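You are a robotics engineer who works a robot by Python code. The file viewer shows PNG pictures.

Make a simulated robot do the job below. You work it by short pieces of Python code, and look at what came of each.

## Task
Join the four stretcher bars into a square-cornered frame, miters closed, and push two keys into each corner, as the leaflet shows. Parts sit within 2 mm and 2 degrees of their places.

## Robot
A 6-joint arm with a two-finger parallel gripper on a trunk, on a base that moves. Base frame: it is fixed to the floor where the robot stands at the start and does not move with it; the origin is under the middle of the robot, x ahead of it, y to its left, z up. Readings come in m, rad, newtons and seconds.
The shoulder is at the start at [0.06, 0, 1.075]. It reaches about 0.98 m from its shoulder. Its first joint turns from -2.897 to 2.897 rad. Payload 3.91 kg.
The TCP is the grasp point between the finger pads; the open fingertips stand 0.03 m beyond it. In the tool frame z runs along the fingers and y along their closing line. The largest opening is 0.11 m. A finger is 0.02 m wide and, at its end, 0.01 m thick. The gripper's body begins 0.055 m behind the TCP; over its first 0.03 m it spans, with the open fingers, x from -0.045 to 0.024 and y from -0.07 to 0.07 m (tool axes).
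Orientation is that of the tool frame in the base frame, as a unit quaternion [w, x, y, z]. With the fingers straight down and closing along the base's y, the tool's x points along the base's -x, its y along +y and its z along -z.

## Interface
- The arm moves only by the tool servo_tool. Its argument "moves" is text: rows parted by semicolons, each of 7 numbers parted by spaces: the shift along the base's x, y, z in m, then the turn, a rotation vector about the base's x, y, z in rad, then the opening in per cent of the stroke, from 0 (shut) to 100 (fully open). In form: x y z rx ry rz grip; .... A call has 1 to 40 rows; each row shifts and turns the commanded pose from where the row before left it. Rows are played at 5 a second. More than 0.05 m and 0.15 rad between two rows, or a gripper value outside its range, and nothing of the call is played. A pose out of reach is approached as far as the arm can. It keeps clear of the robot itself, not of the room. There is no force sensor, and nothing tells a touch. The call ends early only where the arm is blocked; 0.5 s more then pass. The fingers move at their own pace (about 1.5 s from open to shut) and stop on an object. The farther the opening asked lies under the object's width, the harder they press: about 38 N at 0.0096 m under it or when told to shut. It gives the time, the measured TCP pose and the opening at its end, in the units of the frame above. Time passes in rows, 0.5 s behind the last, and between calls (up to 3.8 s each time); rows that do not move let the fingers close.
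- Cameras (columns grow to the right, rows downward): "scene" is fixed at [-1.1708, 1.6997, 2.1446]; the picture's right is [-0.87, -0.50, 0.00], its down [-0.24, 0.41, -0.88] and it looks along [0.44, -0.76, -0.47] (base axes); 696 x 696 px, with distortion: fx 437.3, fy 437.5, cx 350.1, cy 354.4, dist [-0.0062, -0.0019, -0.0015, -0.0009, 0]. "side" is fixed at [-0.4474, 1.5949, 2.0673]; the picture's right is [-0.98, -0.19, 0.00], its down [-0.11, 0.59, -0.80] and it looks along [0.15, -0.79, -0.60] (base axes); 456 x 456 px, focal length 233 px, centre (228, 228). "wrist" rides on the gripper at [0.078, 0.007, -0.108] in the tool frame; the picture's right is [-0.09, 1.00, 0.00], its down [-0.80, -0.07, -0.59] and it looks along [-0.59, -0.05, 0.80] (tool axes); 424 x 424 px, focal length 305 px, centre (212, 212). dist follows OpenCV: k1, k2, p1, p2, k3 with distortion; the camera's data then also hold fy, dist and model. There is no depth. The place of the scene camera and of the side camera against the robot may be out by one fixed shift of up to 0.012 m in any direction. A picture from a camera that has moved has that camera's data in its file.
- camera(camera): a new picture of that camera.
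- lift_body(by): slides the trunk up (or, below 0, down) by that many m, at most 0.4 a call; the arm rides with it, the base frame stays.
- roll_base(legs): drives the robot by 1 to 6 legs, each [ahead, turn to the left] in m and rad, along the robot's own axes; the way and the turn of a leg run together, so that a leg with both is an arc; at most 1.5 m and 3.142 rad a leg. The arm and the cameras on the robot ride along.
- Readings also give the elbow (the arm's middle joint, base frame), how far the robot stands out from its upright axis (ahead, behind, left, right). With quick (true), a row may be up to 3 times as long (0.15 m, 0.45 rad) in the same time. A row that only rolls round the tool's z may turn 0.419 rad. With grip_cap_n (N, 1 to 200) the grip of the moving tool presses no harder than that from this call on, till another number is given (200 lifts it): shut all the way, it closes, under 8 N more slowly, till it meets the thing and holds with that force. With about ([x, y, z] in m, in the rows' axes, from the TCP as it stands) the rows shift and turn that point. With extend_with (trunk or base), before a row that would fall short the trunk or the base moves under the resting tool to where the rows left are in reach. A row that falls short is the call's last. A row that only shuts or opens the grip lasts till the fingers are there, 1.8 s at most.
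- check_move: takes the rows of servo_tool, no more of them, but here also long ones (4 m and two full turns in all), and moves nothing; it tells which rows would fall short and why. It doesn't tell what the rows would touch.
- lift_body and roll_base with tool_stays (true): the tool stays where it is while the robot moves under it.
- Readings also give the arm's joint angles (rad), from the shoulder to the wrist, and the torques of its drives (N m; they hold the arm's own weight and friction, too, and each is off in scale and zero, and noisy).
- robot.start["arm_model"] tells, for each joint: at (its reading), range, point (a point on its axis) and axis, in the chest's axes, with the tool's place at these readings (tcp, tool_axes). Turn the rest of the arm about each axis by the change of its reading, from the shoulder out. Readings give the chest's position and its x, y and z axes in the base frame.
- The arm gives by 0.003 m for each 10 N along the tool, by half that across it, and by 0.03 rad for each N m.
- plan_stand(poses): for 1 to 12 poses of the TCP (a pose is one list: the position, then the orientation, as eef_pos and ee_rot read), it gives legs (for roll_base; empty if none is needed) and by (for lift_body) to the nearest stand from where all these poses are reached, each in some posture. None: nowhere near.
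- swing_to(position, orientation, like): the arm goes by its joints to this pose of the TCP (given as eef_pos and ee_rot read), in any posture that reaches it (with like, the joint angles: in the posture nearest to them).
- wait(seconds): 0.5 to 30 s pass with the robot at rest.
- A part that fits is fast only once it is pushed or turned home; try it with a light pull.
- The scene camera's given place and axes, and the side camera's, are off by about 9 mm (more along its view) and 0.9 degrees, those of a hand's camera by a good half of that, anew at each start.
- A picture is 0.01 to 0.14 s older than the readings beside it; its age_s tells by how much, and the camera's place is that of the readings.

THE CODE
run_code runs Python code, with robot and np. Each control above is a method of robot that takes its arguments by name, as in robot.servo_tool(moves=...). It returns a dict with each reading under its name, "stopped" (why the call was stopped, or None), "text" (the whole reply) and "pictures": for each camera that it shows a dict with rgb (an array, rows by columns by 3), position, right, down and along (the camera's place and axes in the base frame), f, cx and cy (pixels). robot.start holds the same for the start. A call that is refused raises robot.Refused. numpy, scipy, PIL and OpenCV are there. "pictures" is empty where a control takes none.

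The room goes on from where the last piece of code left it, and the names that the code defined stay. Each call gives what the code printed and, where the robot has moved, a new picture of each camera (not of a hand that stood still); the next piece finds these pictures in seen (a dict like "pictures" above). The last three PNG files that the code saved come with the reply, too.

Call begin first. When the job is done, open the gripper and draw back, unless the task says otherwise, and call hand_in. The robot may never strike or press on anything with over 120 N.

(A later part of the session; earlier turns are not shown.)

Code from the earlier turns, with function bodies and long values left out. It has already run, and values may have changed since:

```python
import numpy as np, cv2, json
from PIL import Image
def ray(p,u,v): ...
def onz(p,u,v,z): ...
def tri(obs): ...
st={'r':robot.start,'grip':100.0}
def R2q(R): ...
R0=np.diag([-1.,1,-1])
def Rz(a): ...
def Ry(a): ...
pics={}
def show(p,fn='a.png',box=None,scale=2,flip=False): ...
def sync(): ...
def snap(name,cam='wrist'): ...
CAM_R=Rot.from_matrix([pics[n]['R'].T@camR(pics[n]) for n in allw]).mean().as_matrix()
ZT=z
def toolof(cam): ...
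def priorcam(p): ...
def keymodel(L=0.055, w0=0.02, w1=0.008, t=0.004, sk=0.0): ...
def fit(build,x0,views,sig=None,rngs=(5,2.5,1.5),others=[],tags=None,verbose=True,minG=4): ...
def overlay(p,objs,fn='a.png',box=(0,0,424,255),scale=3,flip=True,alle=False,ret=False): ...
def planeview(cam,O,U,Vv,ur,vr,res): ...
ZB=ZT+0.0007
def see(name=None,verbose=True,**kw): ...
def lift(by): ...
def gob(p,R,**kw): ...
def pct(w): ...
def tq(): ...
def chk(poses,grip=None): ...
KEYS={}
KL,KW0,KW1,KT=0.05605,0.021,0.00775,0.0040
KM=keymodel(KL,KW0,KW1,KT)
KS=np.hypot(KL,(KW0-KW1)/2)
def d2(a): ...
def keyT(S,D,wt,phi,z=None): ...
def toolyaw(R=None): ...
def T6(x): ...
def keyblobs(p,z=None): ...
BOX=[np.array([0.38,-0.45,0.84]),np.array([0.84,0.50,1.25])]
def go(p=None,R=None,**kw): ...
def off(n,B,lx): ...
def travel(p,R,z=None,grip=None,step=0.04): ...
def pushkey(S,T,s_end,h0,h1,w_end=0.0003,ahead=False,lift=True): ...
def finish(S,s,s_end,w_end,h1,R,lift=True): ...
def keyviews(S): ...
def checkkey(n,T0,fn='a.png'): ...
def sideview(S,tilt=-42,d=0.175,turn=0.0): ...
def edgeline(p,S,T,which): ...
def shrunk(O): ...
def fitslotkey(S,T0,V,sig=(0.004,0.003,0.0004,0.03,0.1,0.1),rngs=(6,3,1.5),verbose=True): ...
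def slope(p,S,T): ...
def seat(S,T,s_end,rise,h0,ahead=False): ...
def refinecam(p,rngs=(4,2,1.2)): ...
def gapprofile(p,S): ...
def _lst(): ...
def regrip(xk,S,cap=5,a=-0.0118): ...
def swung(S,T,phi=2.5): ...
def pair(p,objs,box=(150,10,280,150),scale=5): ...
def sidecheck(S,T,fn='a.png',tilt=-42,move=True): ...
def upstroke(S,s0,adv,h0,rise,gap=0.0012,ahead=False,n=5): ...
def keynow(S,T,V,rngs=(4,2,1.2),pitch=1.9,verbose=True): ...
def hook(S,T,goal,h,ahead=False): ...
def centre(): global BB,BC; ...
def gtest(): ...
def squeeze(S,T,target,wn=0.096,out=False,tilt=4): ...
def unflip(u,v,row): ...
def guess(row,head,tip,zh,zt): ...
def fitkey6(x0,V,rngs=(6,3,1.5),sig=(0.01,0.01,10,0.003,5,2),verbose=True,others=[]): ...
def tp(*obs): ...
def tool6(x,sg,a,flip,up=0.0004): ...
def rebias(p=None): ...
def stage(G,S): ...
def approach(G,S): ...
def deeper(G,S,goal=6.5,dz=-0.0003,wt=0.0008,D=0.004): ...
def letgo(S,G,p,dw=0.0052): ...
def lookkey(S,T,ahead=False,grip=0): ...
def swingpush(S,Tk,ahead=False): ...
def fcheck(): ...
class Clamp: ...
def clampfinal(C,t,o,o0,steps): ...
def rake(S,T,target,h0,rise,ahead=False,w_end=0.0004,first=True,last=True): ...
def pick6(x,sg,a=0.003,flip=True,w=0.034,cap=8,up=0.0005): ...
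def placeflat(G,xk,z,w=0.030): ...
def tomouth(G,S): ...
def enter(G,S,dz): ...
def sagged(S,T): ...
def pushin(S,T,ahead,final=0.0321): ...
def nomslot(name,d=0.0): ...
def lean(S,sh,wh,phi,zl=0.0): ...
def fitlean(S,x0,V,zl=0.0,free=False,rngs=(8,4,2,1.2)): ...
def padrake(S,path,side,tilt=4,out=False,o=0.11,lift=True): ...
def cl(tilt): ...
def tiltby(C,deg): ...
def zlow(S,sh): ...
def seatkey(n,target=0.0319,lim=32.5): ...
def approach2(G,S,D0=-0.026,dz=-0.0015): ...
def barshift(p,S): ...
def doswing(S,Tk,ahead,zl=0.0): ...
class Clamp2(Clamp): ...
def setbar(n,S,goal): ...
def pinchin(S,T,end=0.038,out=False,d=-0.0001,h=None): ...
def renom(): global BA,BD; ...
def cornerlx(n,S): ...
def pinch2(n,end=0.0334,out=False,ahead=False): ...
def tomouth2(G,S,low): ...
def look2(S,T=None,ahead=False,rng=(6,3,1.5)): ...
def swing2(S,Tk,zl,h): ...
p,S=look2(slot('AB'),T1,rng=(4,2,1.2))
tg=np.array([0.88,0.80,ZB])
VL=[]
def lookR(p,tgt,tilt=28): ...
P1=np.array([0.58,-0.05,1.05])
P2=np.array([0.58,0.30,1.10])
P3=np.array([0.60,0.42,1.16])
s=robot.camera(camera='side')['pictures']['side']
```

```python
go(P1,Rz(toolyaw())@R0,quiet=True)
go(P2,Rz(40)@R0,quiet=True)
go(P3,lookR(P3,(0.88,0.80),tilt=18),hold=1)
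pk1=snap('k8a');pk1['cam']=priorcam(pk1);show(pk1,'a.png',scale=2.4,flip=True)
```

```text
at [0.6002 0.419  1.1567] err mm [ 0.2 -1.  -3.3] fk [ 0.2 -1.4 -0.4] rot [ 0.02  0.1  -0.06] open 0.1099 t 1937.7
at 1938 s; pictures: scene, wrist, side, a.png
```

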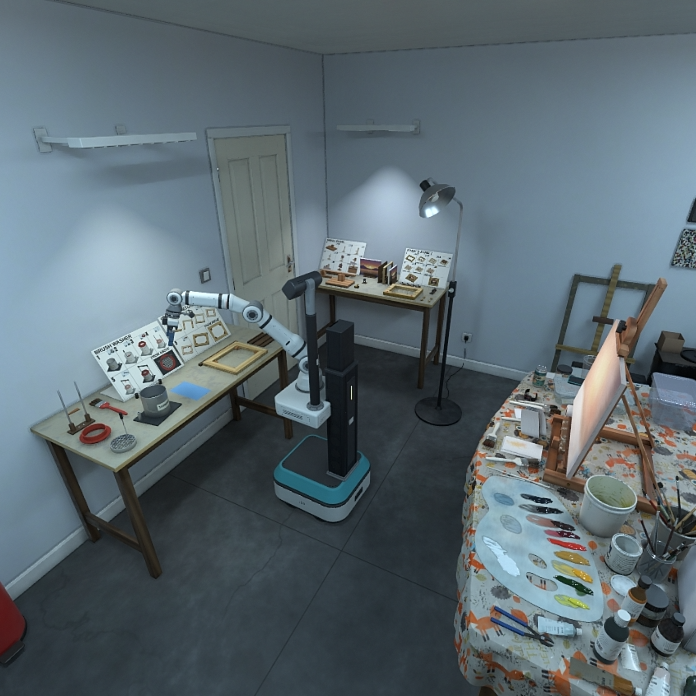

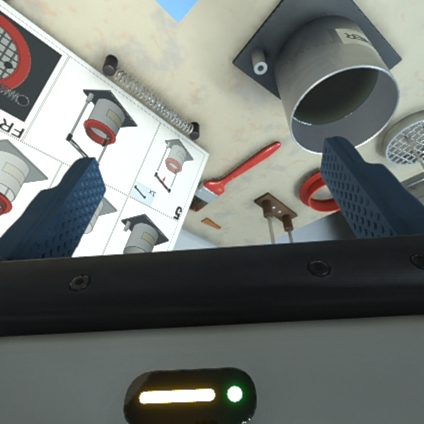

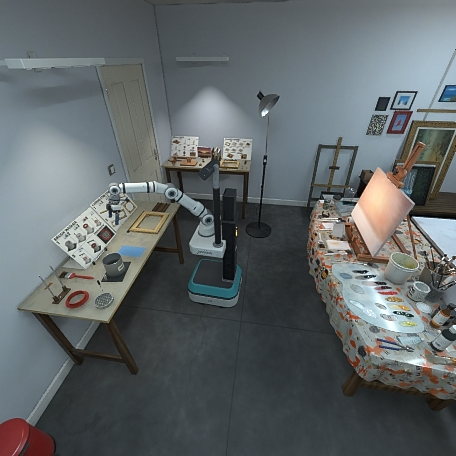

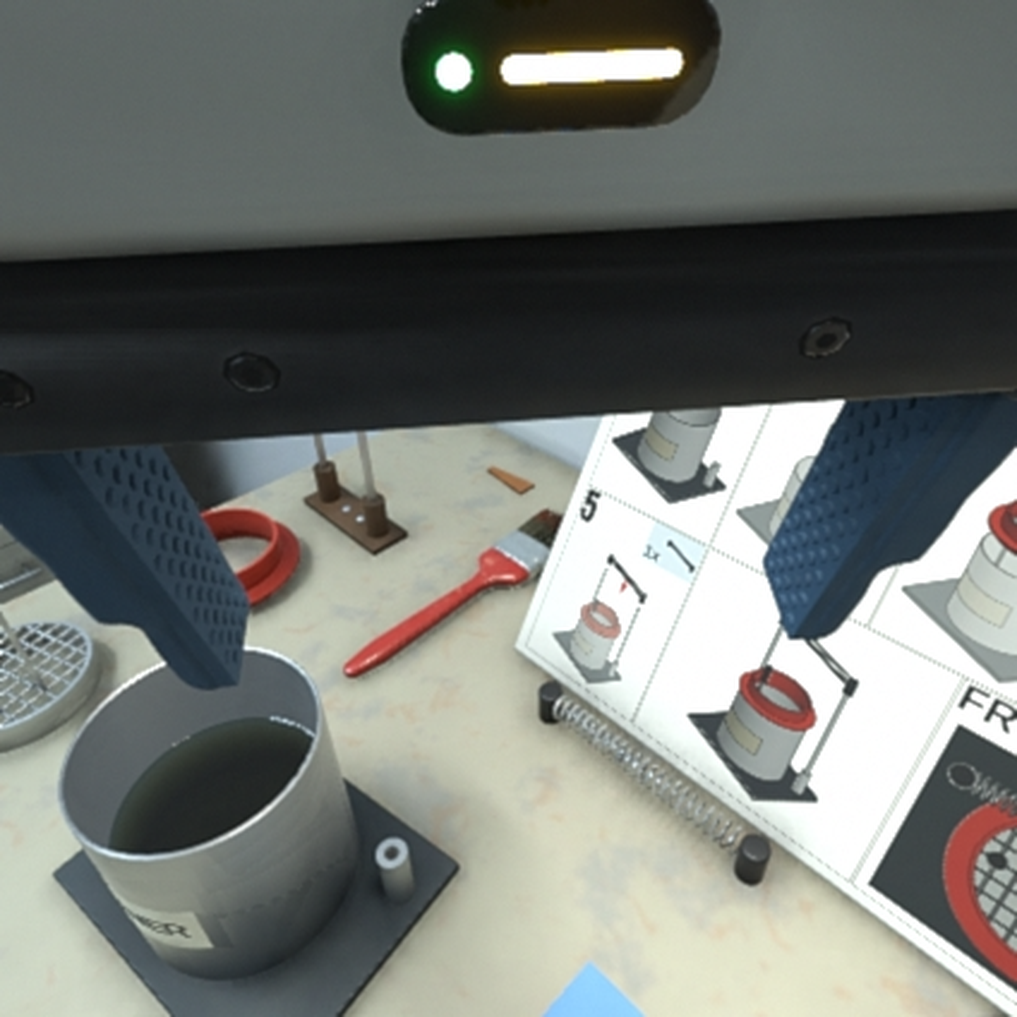

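```python
def uf(u,v,s=2.4): return 424-u/s,424-v/s
c=pk1['cam']
for n,uv in dict(head=(529,488),tip=(490,468),rod1base=(375,535),rod2base=(328,497),stand1=(375,552),stand2=(405,534),stand3=(305,500),bristle=(545,520),handle=(350,672),leafcorner=(518,648),tabcorner=(492,427),tabback=(585,468),ring=(298,545)).items():
    print(n,onz(c,*uf(*uv),ZT+0.003).round(3))
sd=seen['side'];sc=seen['scene']
show(sd,'a.png',box=(10,220,110,320),scale=10);show(sc,'b.png',box=(20,330,160,470),scale=7)
```

```text
head [0.94  0.794 0.821]
tip [0.936 0.85  0.821]
rod1base [0.785 0.837 0.821]
rod2base [0.784 0.922 0.821]
stand1 [0.771 0.815 0.821]
stand2 [0.806 0.819 0.821]
stand3 [0.765 0.934 0.821]
bristle [0.915 0.745 0.821]
handle [0.68  0.708 0.821]
leafcorner [0.788 0.64  0.821]
tabcorner [0.993 0.915 0.821]
tabback [1.007 0.781 0.821]
ring [0.725 0.873 0.821]
at 1938 s; pictures: a.png, b.png
```

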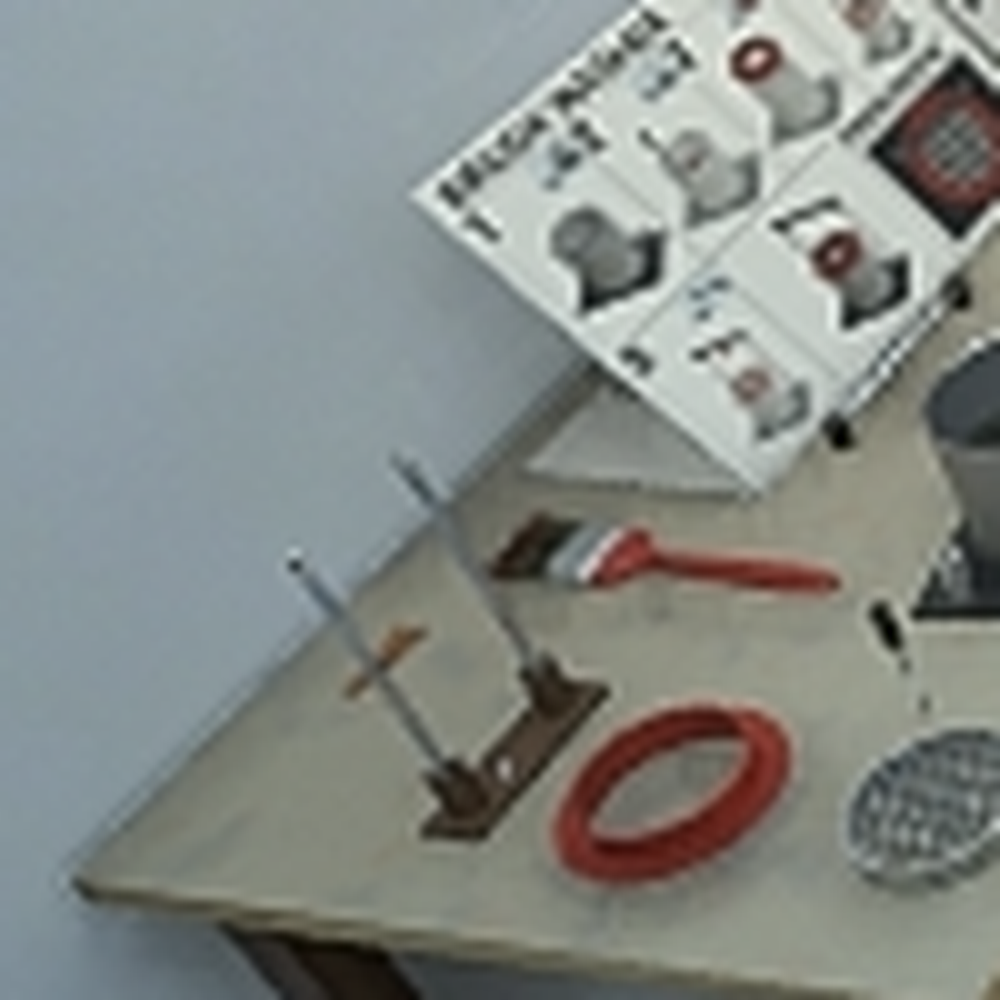

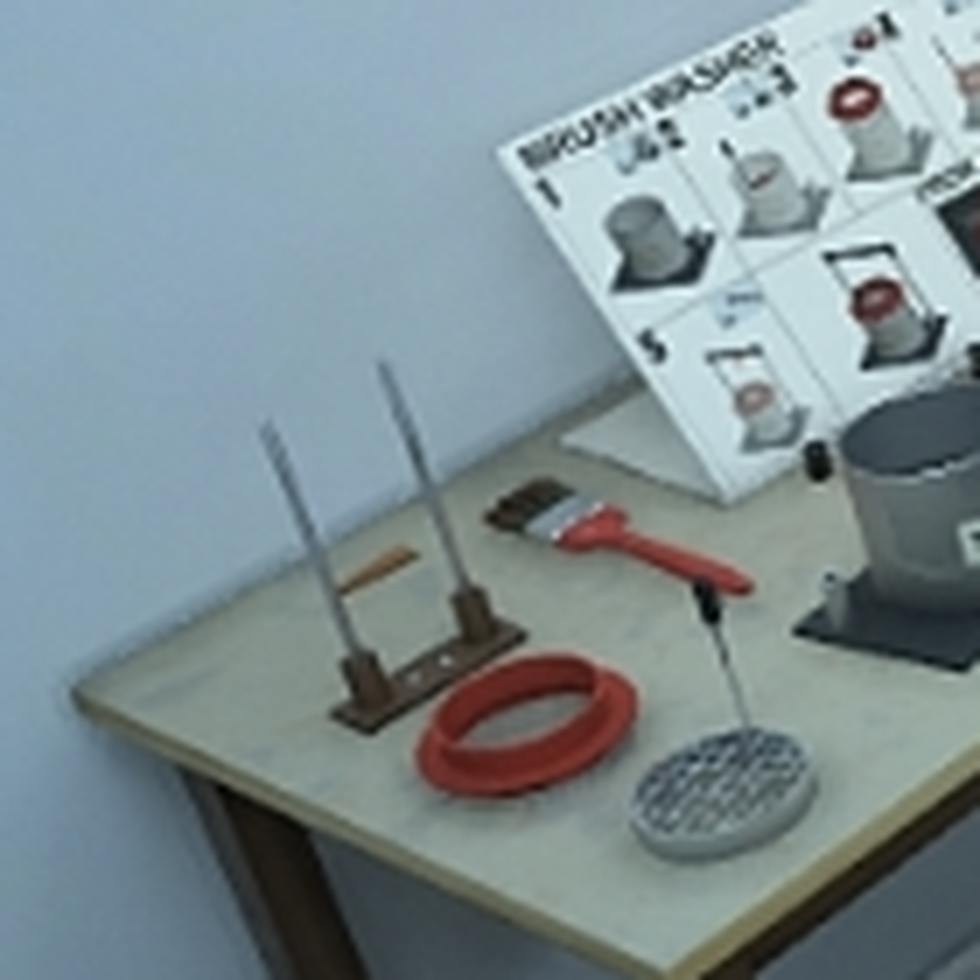

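```python
SD=lambda u,v:(sd,10+u/10,220+v/10);SC=lambda u,v:(sc,20+u/7,330+v/7)
def onx(obs,x):
    o,d=ray(*obs);return o+d*(x-o[0])/d[0]
def onzz(obs,z):
    o,d=ray(*obs);return o+d*(z-o[2])/d[2]
for n,a,b in [('rod1top',(397,455),(383,358)),('rod2top',(294,560),(267,420)),('leaftop',(411,197),(497,150)),('leafbot',(756,495),(728,502)),('tabcorner',(75,878),(72,688)),('keyhead',(415,630),(410,552)),('stand',(608,692),(527,633)),('sievetop',(878,605),(703,582))]:
    print(n,tri([SD(*a),SC(*b)]),onzz(SD(*a),ZT).round(3),onzz(SC(*b),ZT).round(3))
print(onzz(SC(675,978),ZT),onzz(SC(565,440),ZT),onzz(SD(530,465),ZT))
print(robot.start['arm_model'])
```

```text
rod1top (array([0.6884, 0.8902, 1.1358]), [0.0013130463698050304, 0.0013130463698048623]) [1.074 0.652 0.818] [1.275 0.633 0.818]
rod2top (array([0.6828, 0.9658, 1.1343]), [0.0007100500780462398, 0.0007100500780463692]) [1.065 0.754 0.818] [1.263 0.735 0.818]
leaftop (array([0.7973, 0.734 , 1.18  ]), [0.0042960776544410315, 0.004296077654440929]) [1.299 0.391 0.818] [1.543 0.364 0.818]
leafbot (array([0.6952, 0.7058, 0.9136]), [0.003713169086486178, 0.00371316908648599]) [0.788 0.637 0.818] [0.843 0.624 0.818]
tabcorner (array([0.8696, 1.0504, 0.9183]), [0.0028281394637108075, 0.0028281394637110473]) [0.985 1.    0.818] [1.035 1.001 0.818]
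keyhead (array([0.8153, 0.8592, 0.9246]), [0.0008881408173633913, 0.0008881408173630538]) [0.932 0.792 0.818] [0.989 0.785 0.818]
stand (array([0.672 , 0.8708, 0.9156]), [0.0026438130157882406, 0.0026438130157885233]) [0.766 0.813 0.818] [0.82  0.802 0.818]
sievetop (array([0.4487, 0.8642, 1.0351]), [0.0012321271999772396, 0.001232127199977084]) [0.636 0.713 0.818] [0.766 0.699 0.818]
[0.4103 0.9701 0.8183] [1.0307 0.6333 0.8183] [0.9705 0.6424 0.8183]
{'at': [0.71401, -0.1672, 0.0, 2.30087, -0.00017, 1.00793, -0.71401], 'range': [[-2.86234, 2.86234], [-1.46608, 2.05949], [0.0, 0.0], [0.03491, 2.56563], [-2.86234, 2.86234], [-2.00713, 2.00713], [-3.00197, 3.00197]], 'point': [[0.06, 0.0, -0.1598], [0.06, 0.0, 0.0002], [0.0449, 0.0131, 0.1185], [0.0378, 0.0192, 0.4009], [0.1288, -0.0596, 0.3696], [0.2896, -0.199, 0.2354], [0.2896, -0.199, 0.1654]], 'axis': [[0.0, 0.0, -1.0], [0.6549, 0.7557, 0.0], [0.0, 0.0, 0.0], [0.6549, 0.7557, 0.0], [0.6391, -0.5539, -0.5337], [0.6549, 0.7557, -0.0001], [0.0, -0.0001, -1.0]], 'slides': [False, False, False, False, False, False, False], 'tcp': [0.2895, -0.199, 0.0304], 'tool_axes': [[-1.0, 0.0, 0.0], [0.0, 1.0, -0.0001], [0.0, -0.0001, -1.0]]}
at 1938 s; pictures: none, as the robot has not moved
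```

```python
Rk=Rz(4)@Ry(-4)@R0
poses=[list(p)+list(R2q(Rk)) for p in ([0.937,0.822,0.85],[0.93,0.822,0.98],[0.86,0.76,1.10])]
r=robot.plan_stand(poses=poses);print(r['text'])
print('leg foot',onzz((sc,157,576),0),onzz((sd,135,373),0),' right leg',onzz((sc,289,437),0),onzz((sd,182,263),0))
print('back leg',onzz((sc,95,541),0),onzz((sd,82,362),0))
S4=lambda u,v:(sd,u/4,100+v/4)
for n,uv,z in [('chest front-left top',(757,572),0.88),('chest front-right top',(795,507),0.88),('chest back-left',(900,592),0.88),('base front-left',(752,745),0.25),('base front-right',(805,640),0.25),('base back-left',(950,775),0.25)]:
    print(n,onzz(S4(*uv),z).round(3))
show(sd,'a.png',box=(0,200,260,456),scale=4)
```

```text
legs: [[0.0, 1.107], [0.6708, 0.0], [0.0, -1.107]]
by: 0.2
leg foot [0.4672 0.9216 0.    ] [0.4453 0.9403 0.    ]  right leg [ 0.5625 -0.3697  0.    ] [ 0.4997 -0.3122  0.    ]
back leg [0.9619 0.9533 0.    ] [0.9238 0.9471 0.    ]
chest front-left top [0.116 0.281 0.88 ]
chest front-right top [0.105 0.059 0.88 ]
chest back-left [-0.171  0.285  0.88 ]
base front-left [0.218 0.209 0.25 ]
base front-right [ 0.193 -0.166  0.25 ]
base back-left [-0.271  0.205  0.25 ]
at 1938 s; pictures: scene, wrist, side, a.png
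```

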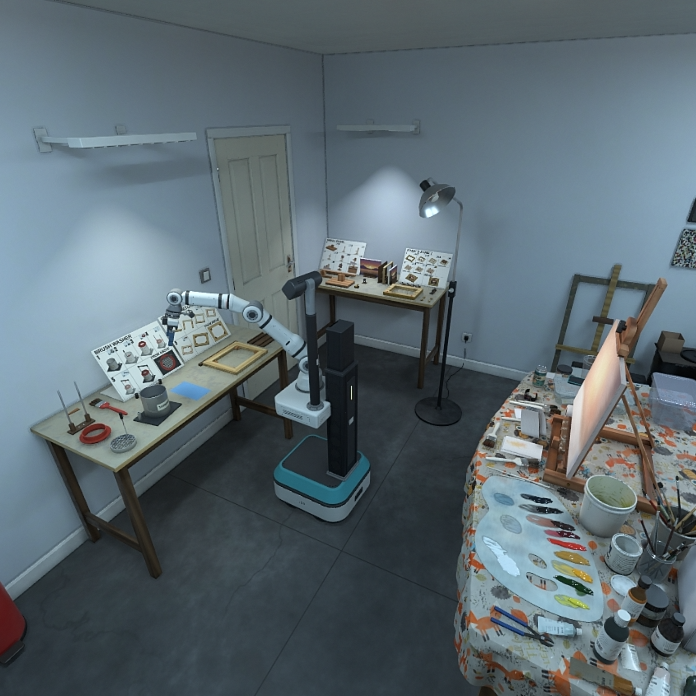

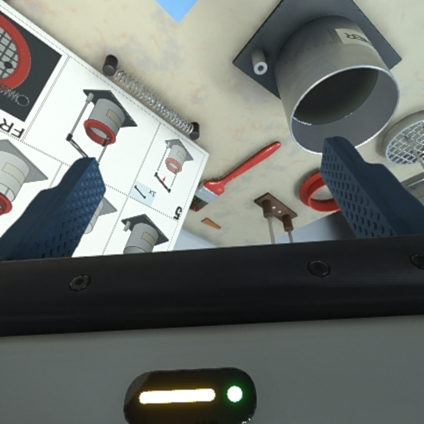

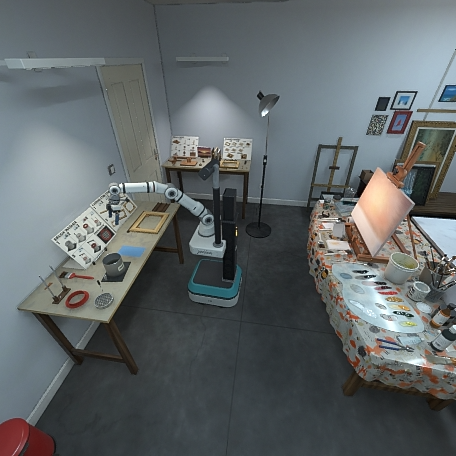

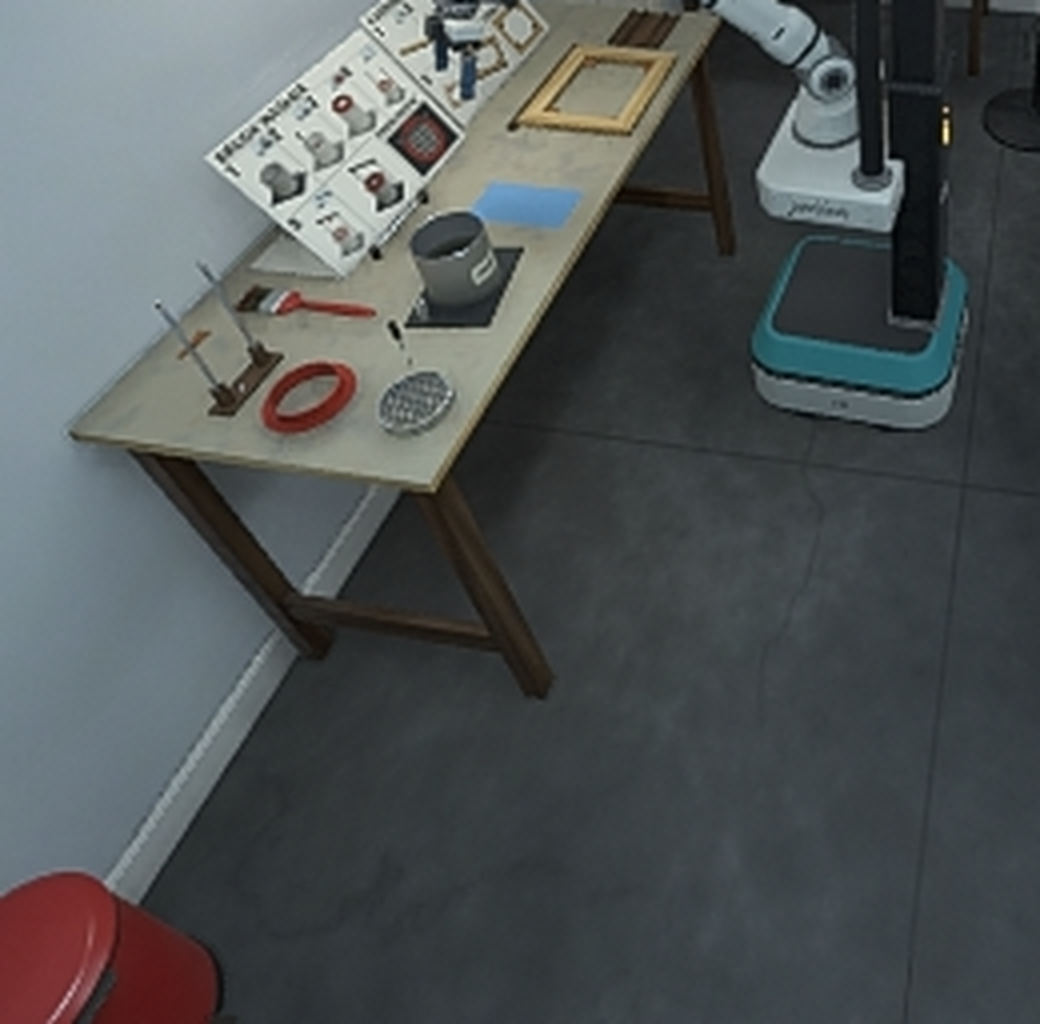

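```python
BOX0=[b.copy() for b in BOX];BIAS0=(st['bias'].copy(),st['rb'].copy())
BOX=[np.array([0.2,-0.45,0.84]),np.array([0.96,0.95,1.45])]
go([0.42,0.10,1.08],Rz(10)@R0,quiet=True)
r=lift(0.2);print(r['eef_pos'],st['cp'])
a=np.arctan2(0.58,0.216)
r=robot.roll_base(legs=[[0,a],[float(np.hypot(0.58,0.216)),0],[0,-a+0.1]]);st['r']=r;sync();print(r['text'])
```

```text
[0.4171, 0.0986, 1.2805] [0.42 0.1  1.28]
clock: 1954.0
eef_pos: [0.6105, 0.7307, 1.2801]
ee_rot: [-0.003, -0.143, 0.99, 0.001]
opening: 0.1099
joint angles: [-0.267, -0.077, 0.0, 1.946, 0.003, 1.276, 0.093]
joint torques: [-0.41, -10.31, -0.5, -8.81, -0.1, -0.07, 0.07]
elbow: [0.2725, 0.5957, 1.5607]
trunk travel left (down, up): [-0.581, 0.029]
robot x, y, heading: [0.2065, 0.5812, 0.108]
stands out: [0.466, 0.26, 0.263, 0.263]
chest position: [0.2059, 0.5853, 1.156]
chest axes: [[0.9938, 0.1111, 0.0003], [-0.1111, 0.9938, 0.0001], [-0.0003, -0.0001, 1.0]]
at 1954 s; pictures: scene, wrist, side
```

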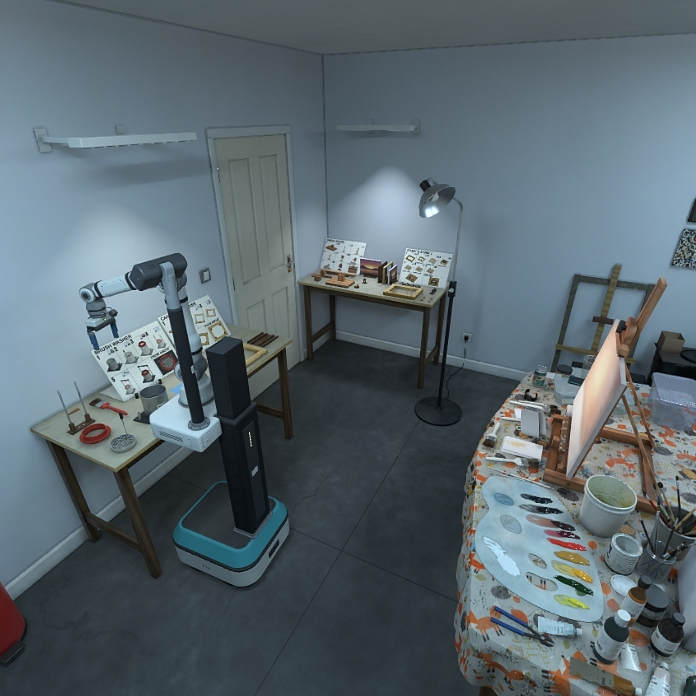

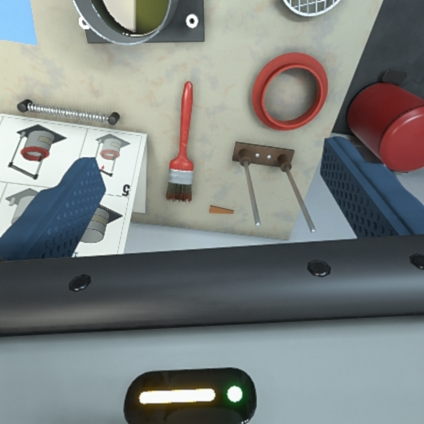

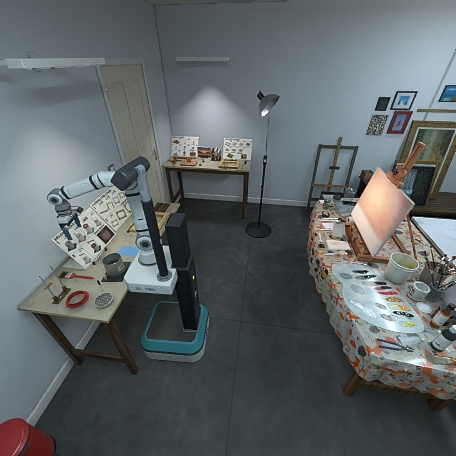

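```python
st['sx'],st['sy']=0.2655,0.592
for uv in [(140,905),(305,645),(400,490)]: print('skirting foot',onzz((sd,uv[0]/4,200+uv[1]/4),0).round(3))
pk2=snap('k8b');pk2['cam']=priorcam(pk2)
go([0.80,0.76,1.20],Rz(5)@Ry(4)@R0,hold=1,step=0.03)
pk3=snap('k8c');pk3['cam']=priorcam(pk3)
show(pk2,'a.png',box=(120,60,360,260),scale=4);show(pk3,'b.png',box=(60,0,424,260),scale=3)
```

```text
skirting foot [0.956 1.382 0.   ]
skirting foot [0.975 0.951 0.   ]
skirting foot [0.999 0.596 0.   ]
at [0.7998 0.758  1.1987] err mm [-0.2 -2.  -1.3] fk [-0.4 -1.9 -1. ] rot [-0.06 -0.1  -0.18] open 0.1099 t 1956.0
at 1956 s; pictures: scene, wrist, side, a.png, b.png
```

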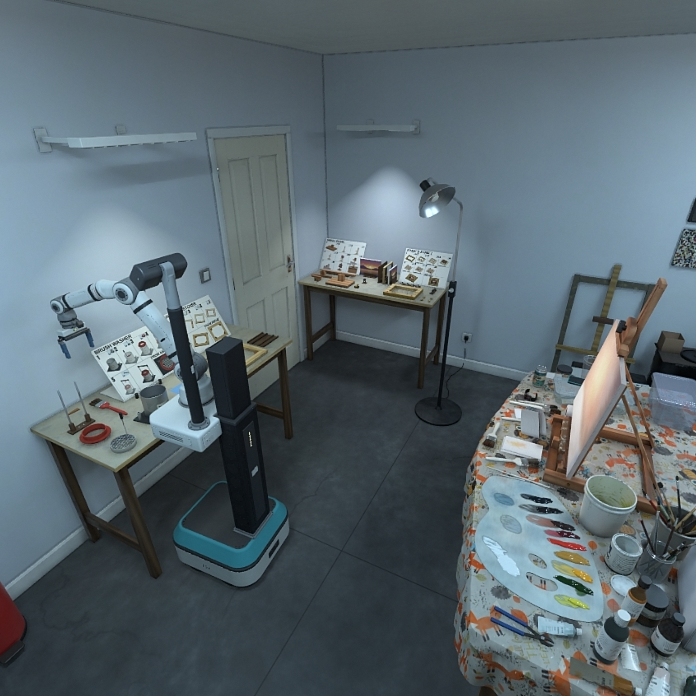

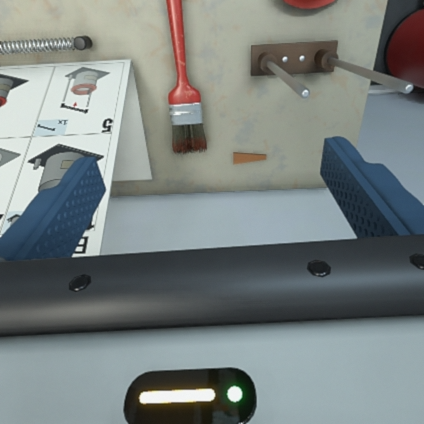

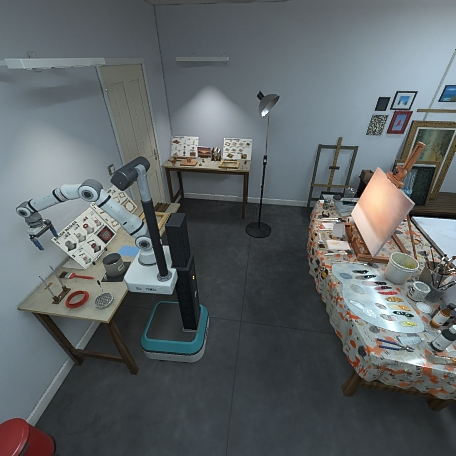

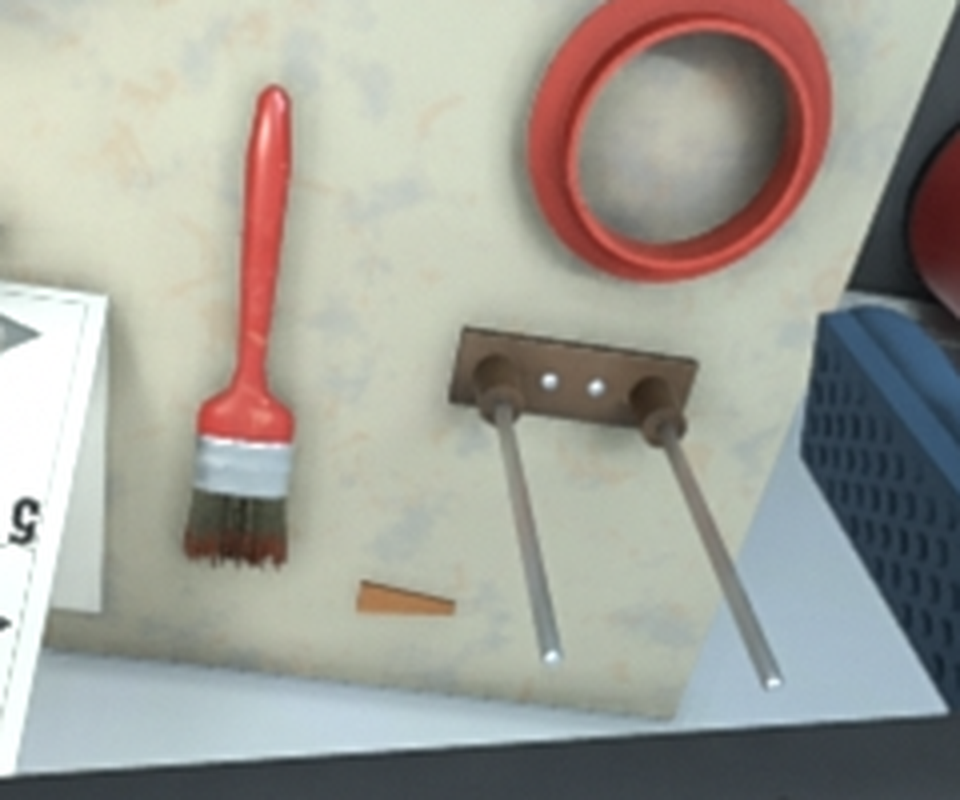

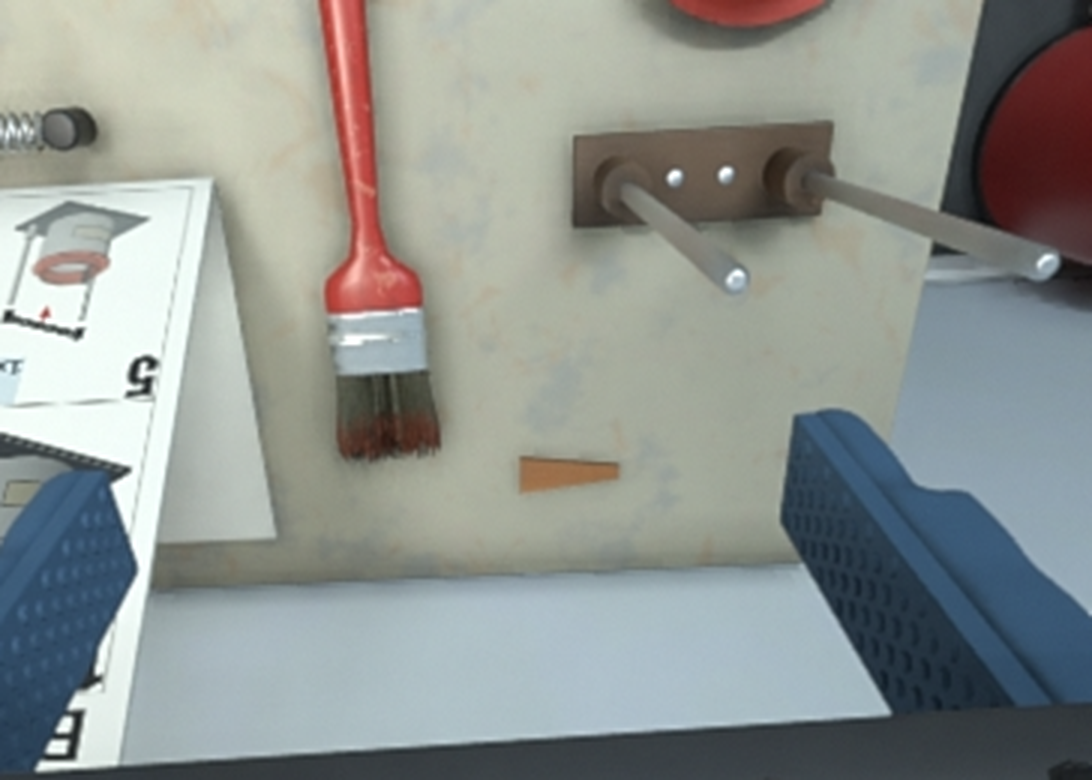

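```python
A2=lambda u,v:(pk2['cam'],120+u/4,60+v/4);A3=lambda u,v:(pk3['cam'],60+u/3,v/3)
for n,a,b in [('rod1top',(552,657),(736,280)),('rod2top',(772,682),(1046,264)),('head near',(361,583),(521,458)),('head far',(357,611),(521,492)),('tip',(455,607),(619,470)),('screw',(550,381),(675,178)),('bristle',(286,562),(440,448)),('leafcorner',(107,297),(213,180))]:
    x,e=tri([A2(*a),A3(*b)]);print(n,x.round(4),np.round(e,4))
for uv in [(200,588),(560,574),(800,565)]: print('table back',onzz(A3(*uv),ZT).round(4))
print('skirting',onzz(A3(935,255),0).round(3),onzz(A3(925,283),0.09).round(3))
H=onzz(A3(521,475),ZB+KT);Tt=onzz(A3(619,470),ZB+KT);d=Tt-H
x8=fitkey6([H[0],H[1],np.degrees(np.arctan2(d[1],d[0])),ZB+0.0003,0,0],[pk2,pk3],sig=(0.01,0.01,10,0.004,0.1,0.1));print(x8)
```

```text
rod1top [0.7853 0.8317 1.0557] [0. 0.]
rod2top [0.7815 0.9115 1.0551] [0.0002 0.0002]
head near [0.9233 0.7915 0.8283] [0.0003 0.0003]
head far [0.9443 0.7928 0.8264] [0.0002 0.0002]
tip [0.9316 0.8473 0.825 ] [0.0001 0.0001]
screw [0.7839 0.8594 0.8295] [0.0002 0.0002]
bristle [0.9168 0.7474 0.8298] [0.0004 0.0004]
leafcorner [0.7849 0.6398 0.8253] [0.0003 0.0003]
table back [1.0118 0.5976 0.8183]
table back [1.0015 0.8188 0.8183]
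table back [0.9951 0.9631 0.8183]
skirting [0.96  1.388 0.   ] [0.978 1.341 0.09 ]
key [0.935  0.7918] yaw 94.1 zhead 2.40 ztip 2.40 pitch 0.0 roll -0.0 n 45 med 0.39 sd [1.13 0.53 1.   2.03 0.1  0.1 ]
[ 0.935   0.7918 94.1082  0.8214  0.0003 -0.0057]
at 1956 s; pictures: none, as the robot has not moved
```

```python
def ktool(x,up,tilt=4):
    R=Rz(x[2]-90)@Ry(-tilt)@R0;c=T6(x)[0]@[KL/2,0,0]+T6(x)[1]
    tipc=np.array([c[0],c[1],c[2]+up+0.009*np.sin(np.radians(tilt))])
    return tipc-0.0312*R[:,2],R
x8[3]=ZB+0.0003
t,R=ktool(x8,0.0006);print(t)
chk([(t+[-0.008,0,0.30],R),(t+[-0.004,0,0.15],R),(t,R)])
go(t+[-0.008,0,0.30],R,step=0.025,grip=pct(0.076),hold=1)
go(t+[-0.005,0,0.18],R,step=0.015,hold=1)
pk4=snap('k8d');pk4['cam']=priorcam(pk4)
x=fitkey6(x8,[pk4],sig=(0.01,0.01,10,0.004,0.1,0.1));print(tq())
sd=robot.camera(camera='side')['pictures']['side'];show(sd,'a.png',box=(0,180,130,320),scale=7)
```

```text
[0.9308 0.8196 0.8516]
every row is in reach
at [0.9241 0.8212 1.1527] err mm [1.3 1.6 1.1] fk [-0.9  1.1  0.6] rot [ 0.2   0.22 -0.2 ] open 0.0761 t 1957.8
at [0.9278 0.8183 1.0321] err mm [ 2.  -1.3  0.5] fk [ 2.5 -1.7  1.2] rot [-0.02  0.1  -0.32] open 0.0761 t 1960.2
key [0.9331 0.7938] yaw 92.5 zhead 11.15 ztip 11.15 pitch 0.0 roll -0.0 n 56 med 0.23 sd [0.75 0.3  0.34 2.82 0.1  0.1 ]
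[ -0.15 -31.16  -9.31   0.    -0.06   0.03]
at 1960 s; pictures: scene, wrist, side, a.png
```

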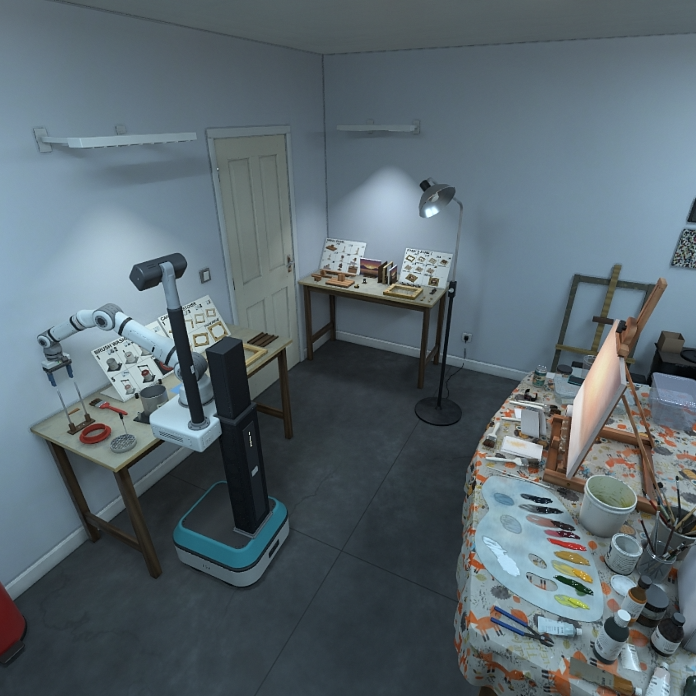

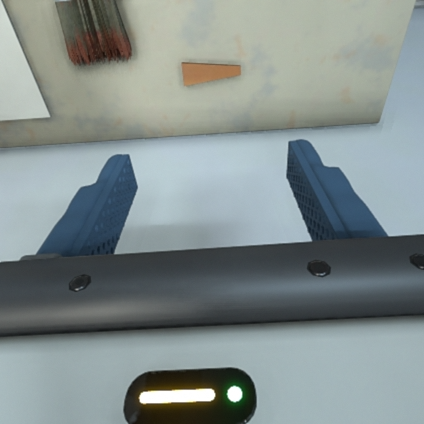

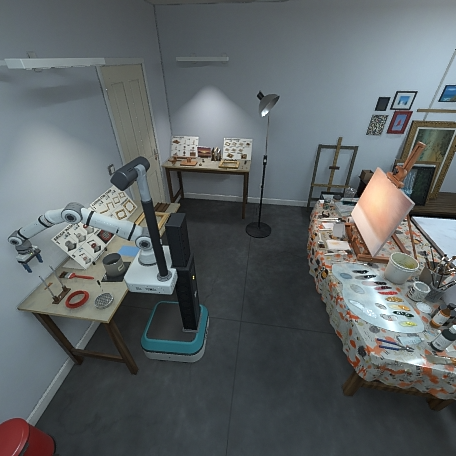

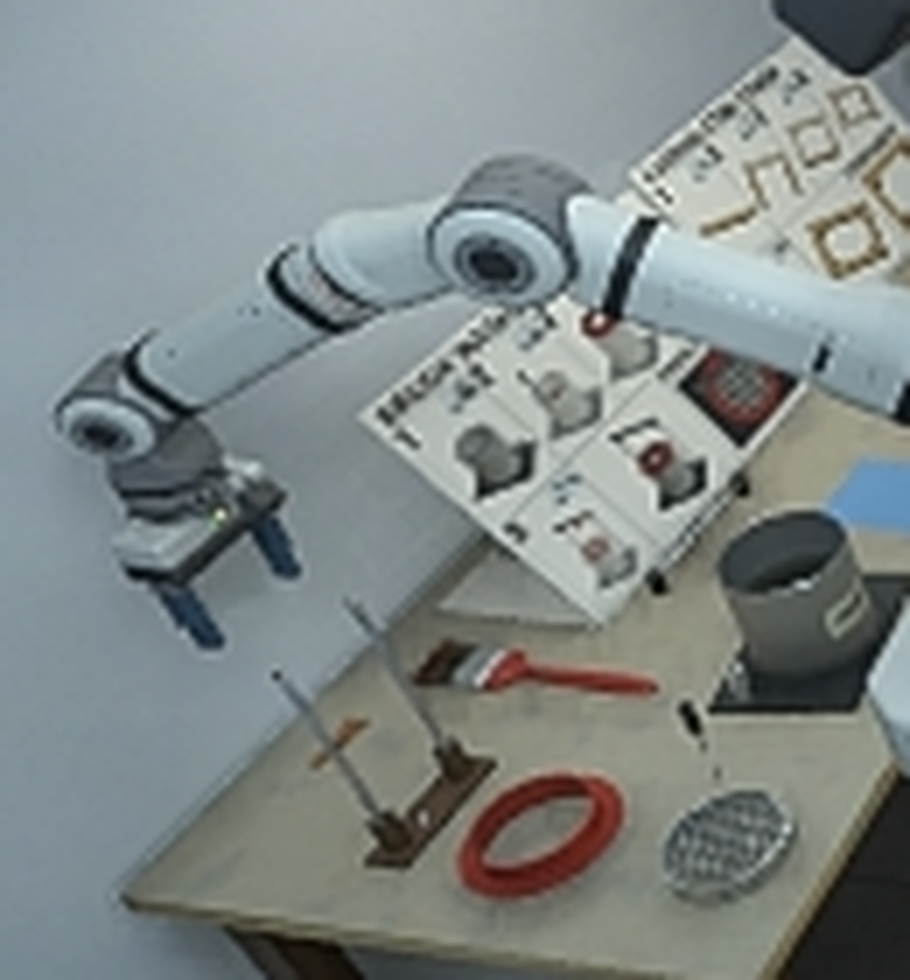

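```python
go(t+[-0.003,0,0.10],R,step=0.012,hold=1);print(tq())
pk5=snap('k8e');pk5['cam']=priorcam(pk5)
x=fitkey6(x8,[pk5],sig=(0.01,0.01,10,0.01,0.1,0.1))
go(t+[-0.002,0,0.045],R,step=0.01,hold=1);print(tq())
pk6=snap('k8f');pk6['cam']=priorcam(pk6)
x=fitkey6(x8,[pk6],sig=(0.01,0.01,10,0.01,0.1,0.1))
x=fitkey6(x8,[pk2,pk3,pk4,pk5,pk6],sig=(0.01,0.01,10,0.01,0.1,0.1))
show(pk6,'a.png',box=(110,70,310,220),scale=5)
```

```text
at [0.9299 0.8199 0.9521] err mm [2.1 0.3 0.5] fk [ 0.9 -0.4  0.4] rot [ 0.09  0.1  -0.32] open 0.0761 t 1962.0
[ -0.21 -32.34  -8.1   -0.05  -0.08   0.05]
key [0.9306 0.7942] yaw 92.6 zhead 15.31 ztip 15.31 pitch 0.0 roll -0.0 n 72 med 0.09 sd [0.41 0.16 0.2  1.1  0.1  0.1 ]
at [0.9297 0.8185 0.898 ] err mm [ 0.9 -1.1  1.4] fk [ 0.7 -1.4  1.1] rot [-0.02  0.1  -0.32] open 0.0761 t 1963.7
[ -0.18 -33.04  -7.7   -0.06  -0.09   0.03]
key [0.9303 0.7945] yaw 92.7 zhead 12.80 ztip 12.80 pitch -0.0 roll -0.0 n 87 med 0.06 sd [0.32 0.12 0.16 0.67 0.1  0.1 ]
key [0.9344 0.7932] yaw 92.4 zhead 4.95 ztip 4.96 pitch 0.0 roll -0.0 n 240 med 0.47 sd [0.2  0.09 0.2  0.4  0.1  0.1 ]
at 1964 s; pictures: scene, wrist, side, a.png
```

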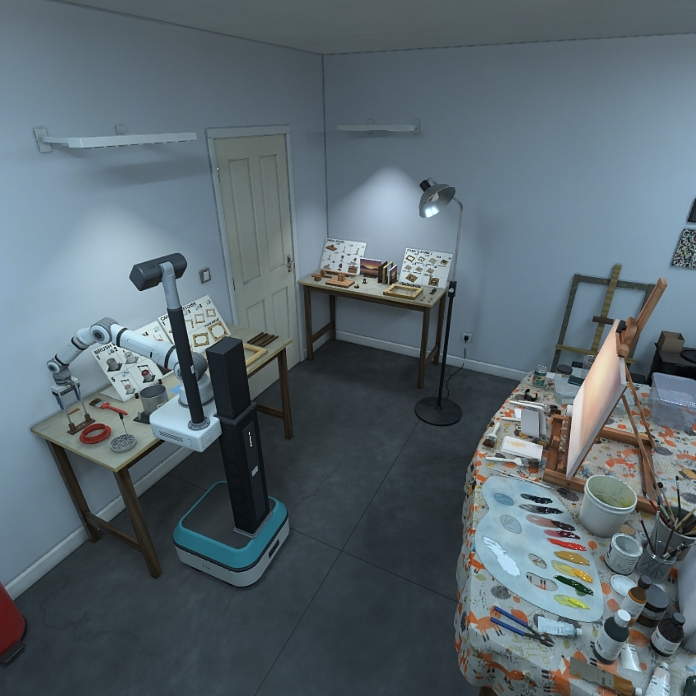

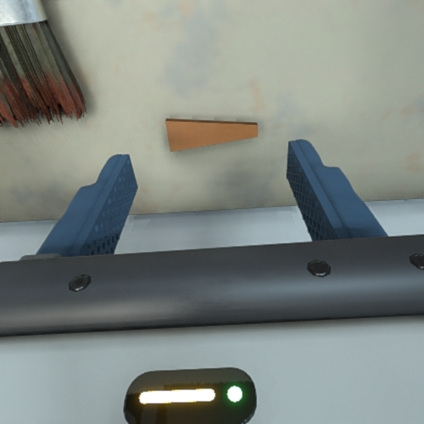

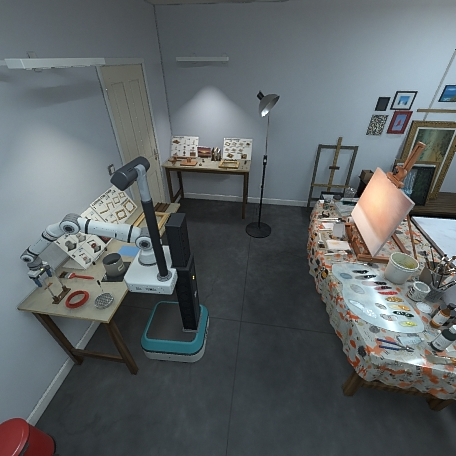

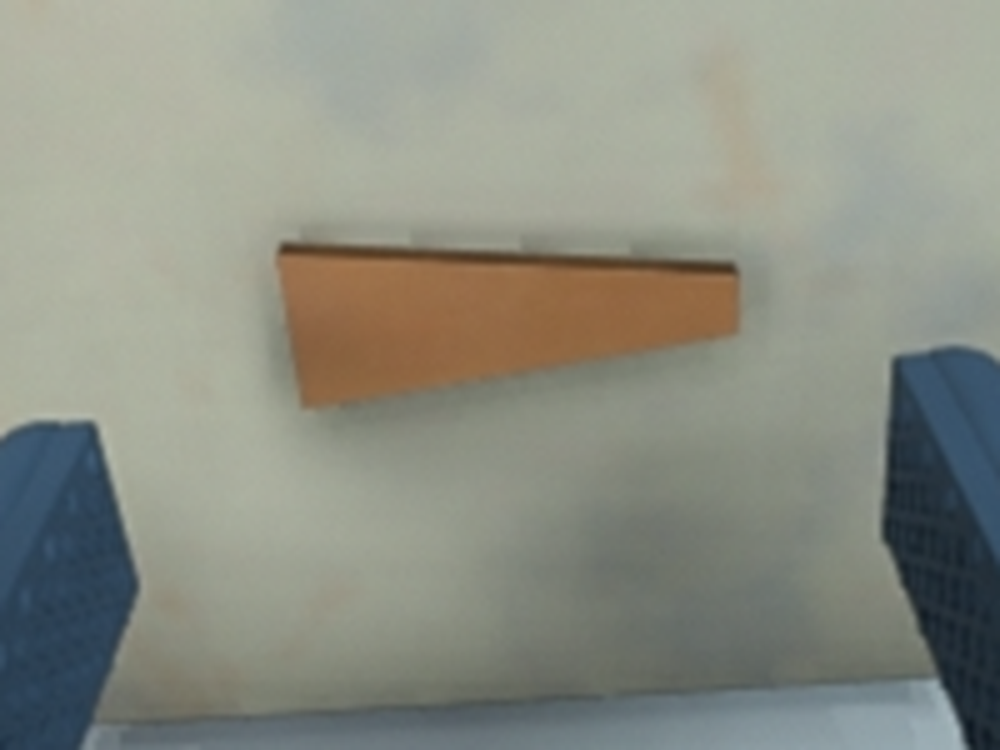

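```python
print(KM['pr'])
po=KM['pr'][0][0];L0=po[1][0];w0_=-2*po[0][1];w1_=po[2][1]-po[1][1]
def KMs(k,k2=None,k3=None): return keymodel(L0*k,w0_*(k if k2 is None else k2),w1_*(k if k3 is None else k3),0.004)
for p in [pk1,pk2,pk3,pk4,pk5,pk6]:
    try:
        y=fit(lambda y:[(KMs(y[3],y[4],y[5]),T6([y[0],y[1],y[2],ZB+0.0003,0,0]))],[0.935,0.792,92.6,1.02,1.02,1.02],[p],sig=[0.01,0.01,10,0.2,0.2,0.3],rngs=(6,3,1.5))
    except Exception as e: print(e)
y=fit(lambda y:[(KMs(y[3]),T6([y[0],y[1],y[2],y[4],0,0]))],[0.935,0.792,92.6,1.03,ZB+0.004],[pk4,pk5,pk6],sig=[0.01,0.01,10,0.2,0.02],rngs=(6,3,1.5))
for p in [pk4,pk5,pk6]: print(p['tcp'],p['fk'][0],toolof(p['cam'])[0],p['cp'])
print(ZB)
```

```text
[([(0, -0.0105), (0.05605, -0.003875), (0.05605, 0.003875), (0, 0.0105)], 0, 0.004)]
fit [ 0.93488  0.78796 92.3076   1.15129  1.15524  1.19528] n 15 med|e| 0.07 sd [0.00117 0.00124 2.00394 0.15937 0.0965  0.25293]
fit [ 0.93611  0.79193 92.30692  1.1273   1.10825  1.16878] n 22 med|e| 0.04 sd [0.00066 0.0009  1.09518 0.14665 0.06193 0.23333]
fit [ 0.9354   0.7916  92.59937  1.08869  1.07244  1.11358] n 30 med|e| 0.08 sd [0.00041 0.00044 0.69243 0.139   0.04    0.22707]
fit [ 0.93658  0.79274 92.82618  0.99872  1.09034  1.19763] n 56 med|e| 0.10 sd [0.00016 0.00018 0.29433 0.00589 0.01646 0.04269]
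fit [ 0.93616  0.79227 92.61704  0.9949   1.07117  1.20322] n 71 med|e| 0.09 sd [0.00012 0.00013 0.20805 0.00417 0.01183 0.02996]
fit [ 0.93634  0.79254 92.74113  0.99731  1.07564  1.22109] n 86 med|e| 0.06 sd [0.00009 0.0001  0.15687 0.00339 0.00915 0.02265]
fit [ 0.93649  0.79244 92.71737  1.07829  0.81889] n 215 med|e| 0.11 sd [0.0002  0.0001  0.11511 0.0041  0.00043]
[0.9278 0.8183 1.0321] [0.9284 0.818  1.0328] [0.9283 0.8184 1.0321] [0.9258 0.8196 1.0316]
[0.9299 0.8199 0.9521] [0.9287 0.8192 0.952 ] [0.9293 0.8198 0.9519] [0.9278 0.8196 0.9516]
[0.9297 0.8185 0.898 ] [0.9295 0.8182 0.8977] [0.9298 0.8186 0.8977] [0.9288 0.8196 0.8966]
0.8189828471883974
at 1964 s; pictures: none, as the robot has not moved
```

```python
def topview(p,c,ang,z,ur=(-0.012,0.072),vr=(-0.02,0.02),res=0.00008):
    im=planeview(p['cam'],np.array([c[0],c[1],z]),d2(ang),d2(ang+90),ur,vr,res).copy()
    px=lambda u,v:(int(round((u-ur[0])/res)),int(round((vr[1]-v)/res)))
    cv2.polylines(im,[np.array([px(*q) for q in KM['pr'][0][0]])],True,(0,0,255),1)
    return im
ims=[topview(p,y,y[2],ZB+0.004) for p in (pk5,pk6)]
Image.fromarray(np.vstack(ims)).save('a.png')
print(len(pics),list(pics)[:60])
```

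```text
1199 ['o1', 'l1', 'l2', 'lc0', 'lc1', 'lc2', 'lu0', 'lu1', 'lu2', 's0', 's1', 's2', 's3', 's4', 's5', 'e0', 'e0b', 'e1', 'c0', 'c1', 'c2', 'c3', 'c4', 'c5', 'c6', 'c7', 'c8', 'c9', 'c10', 'c11', 'c12', 'c13', 'c14', 'c15', 'c16', 'c17', 'c18', 'c19', 'c20', 'p1', 'p2', 'p3', 'p4', 'p5', 'p6', 'p7', 'p8', 'p9', 'p10', 'p11', 'p12', 'p13', 'p14', 'p15', 'p16', 'p17', 'p18', 'p19', 'p20', 'p21']
at 1964 s; pictures: a.png
```

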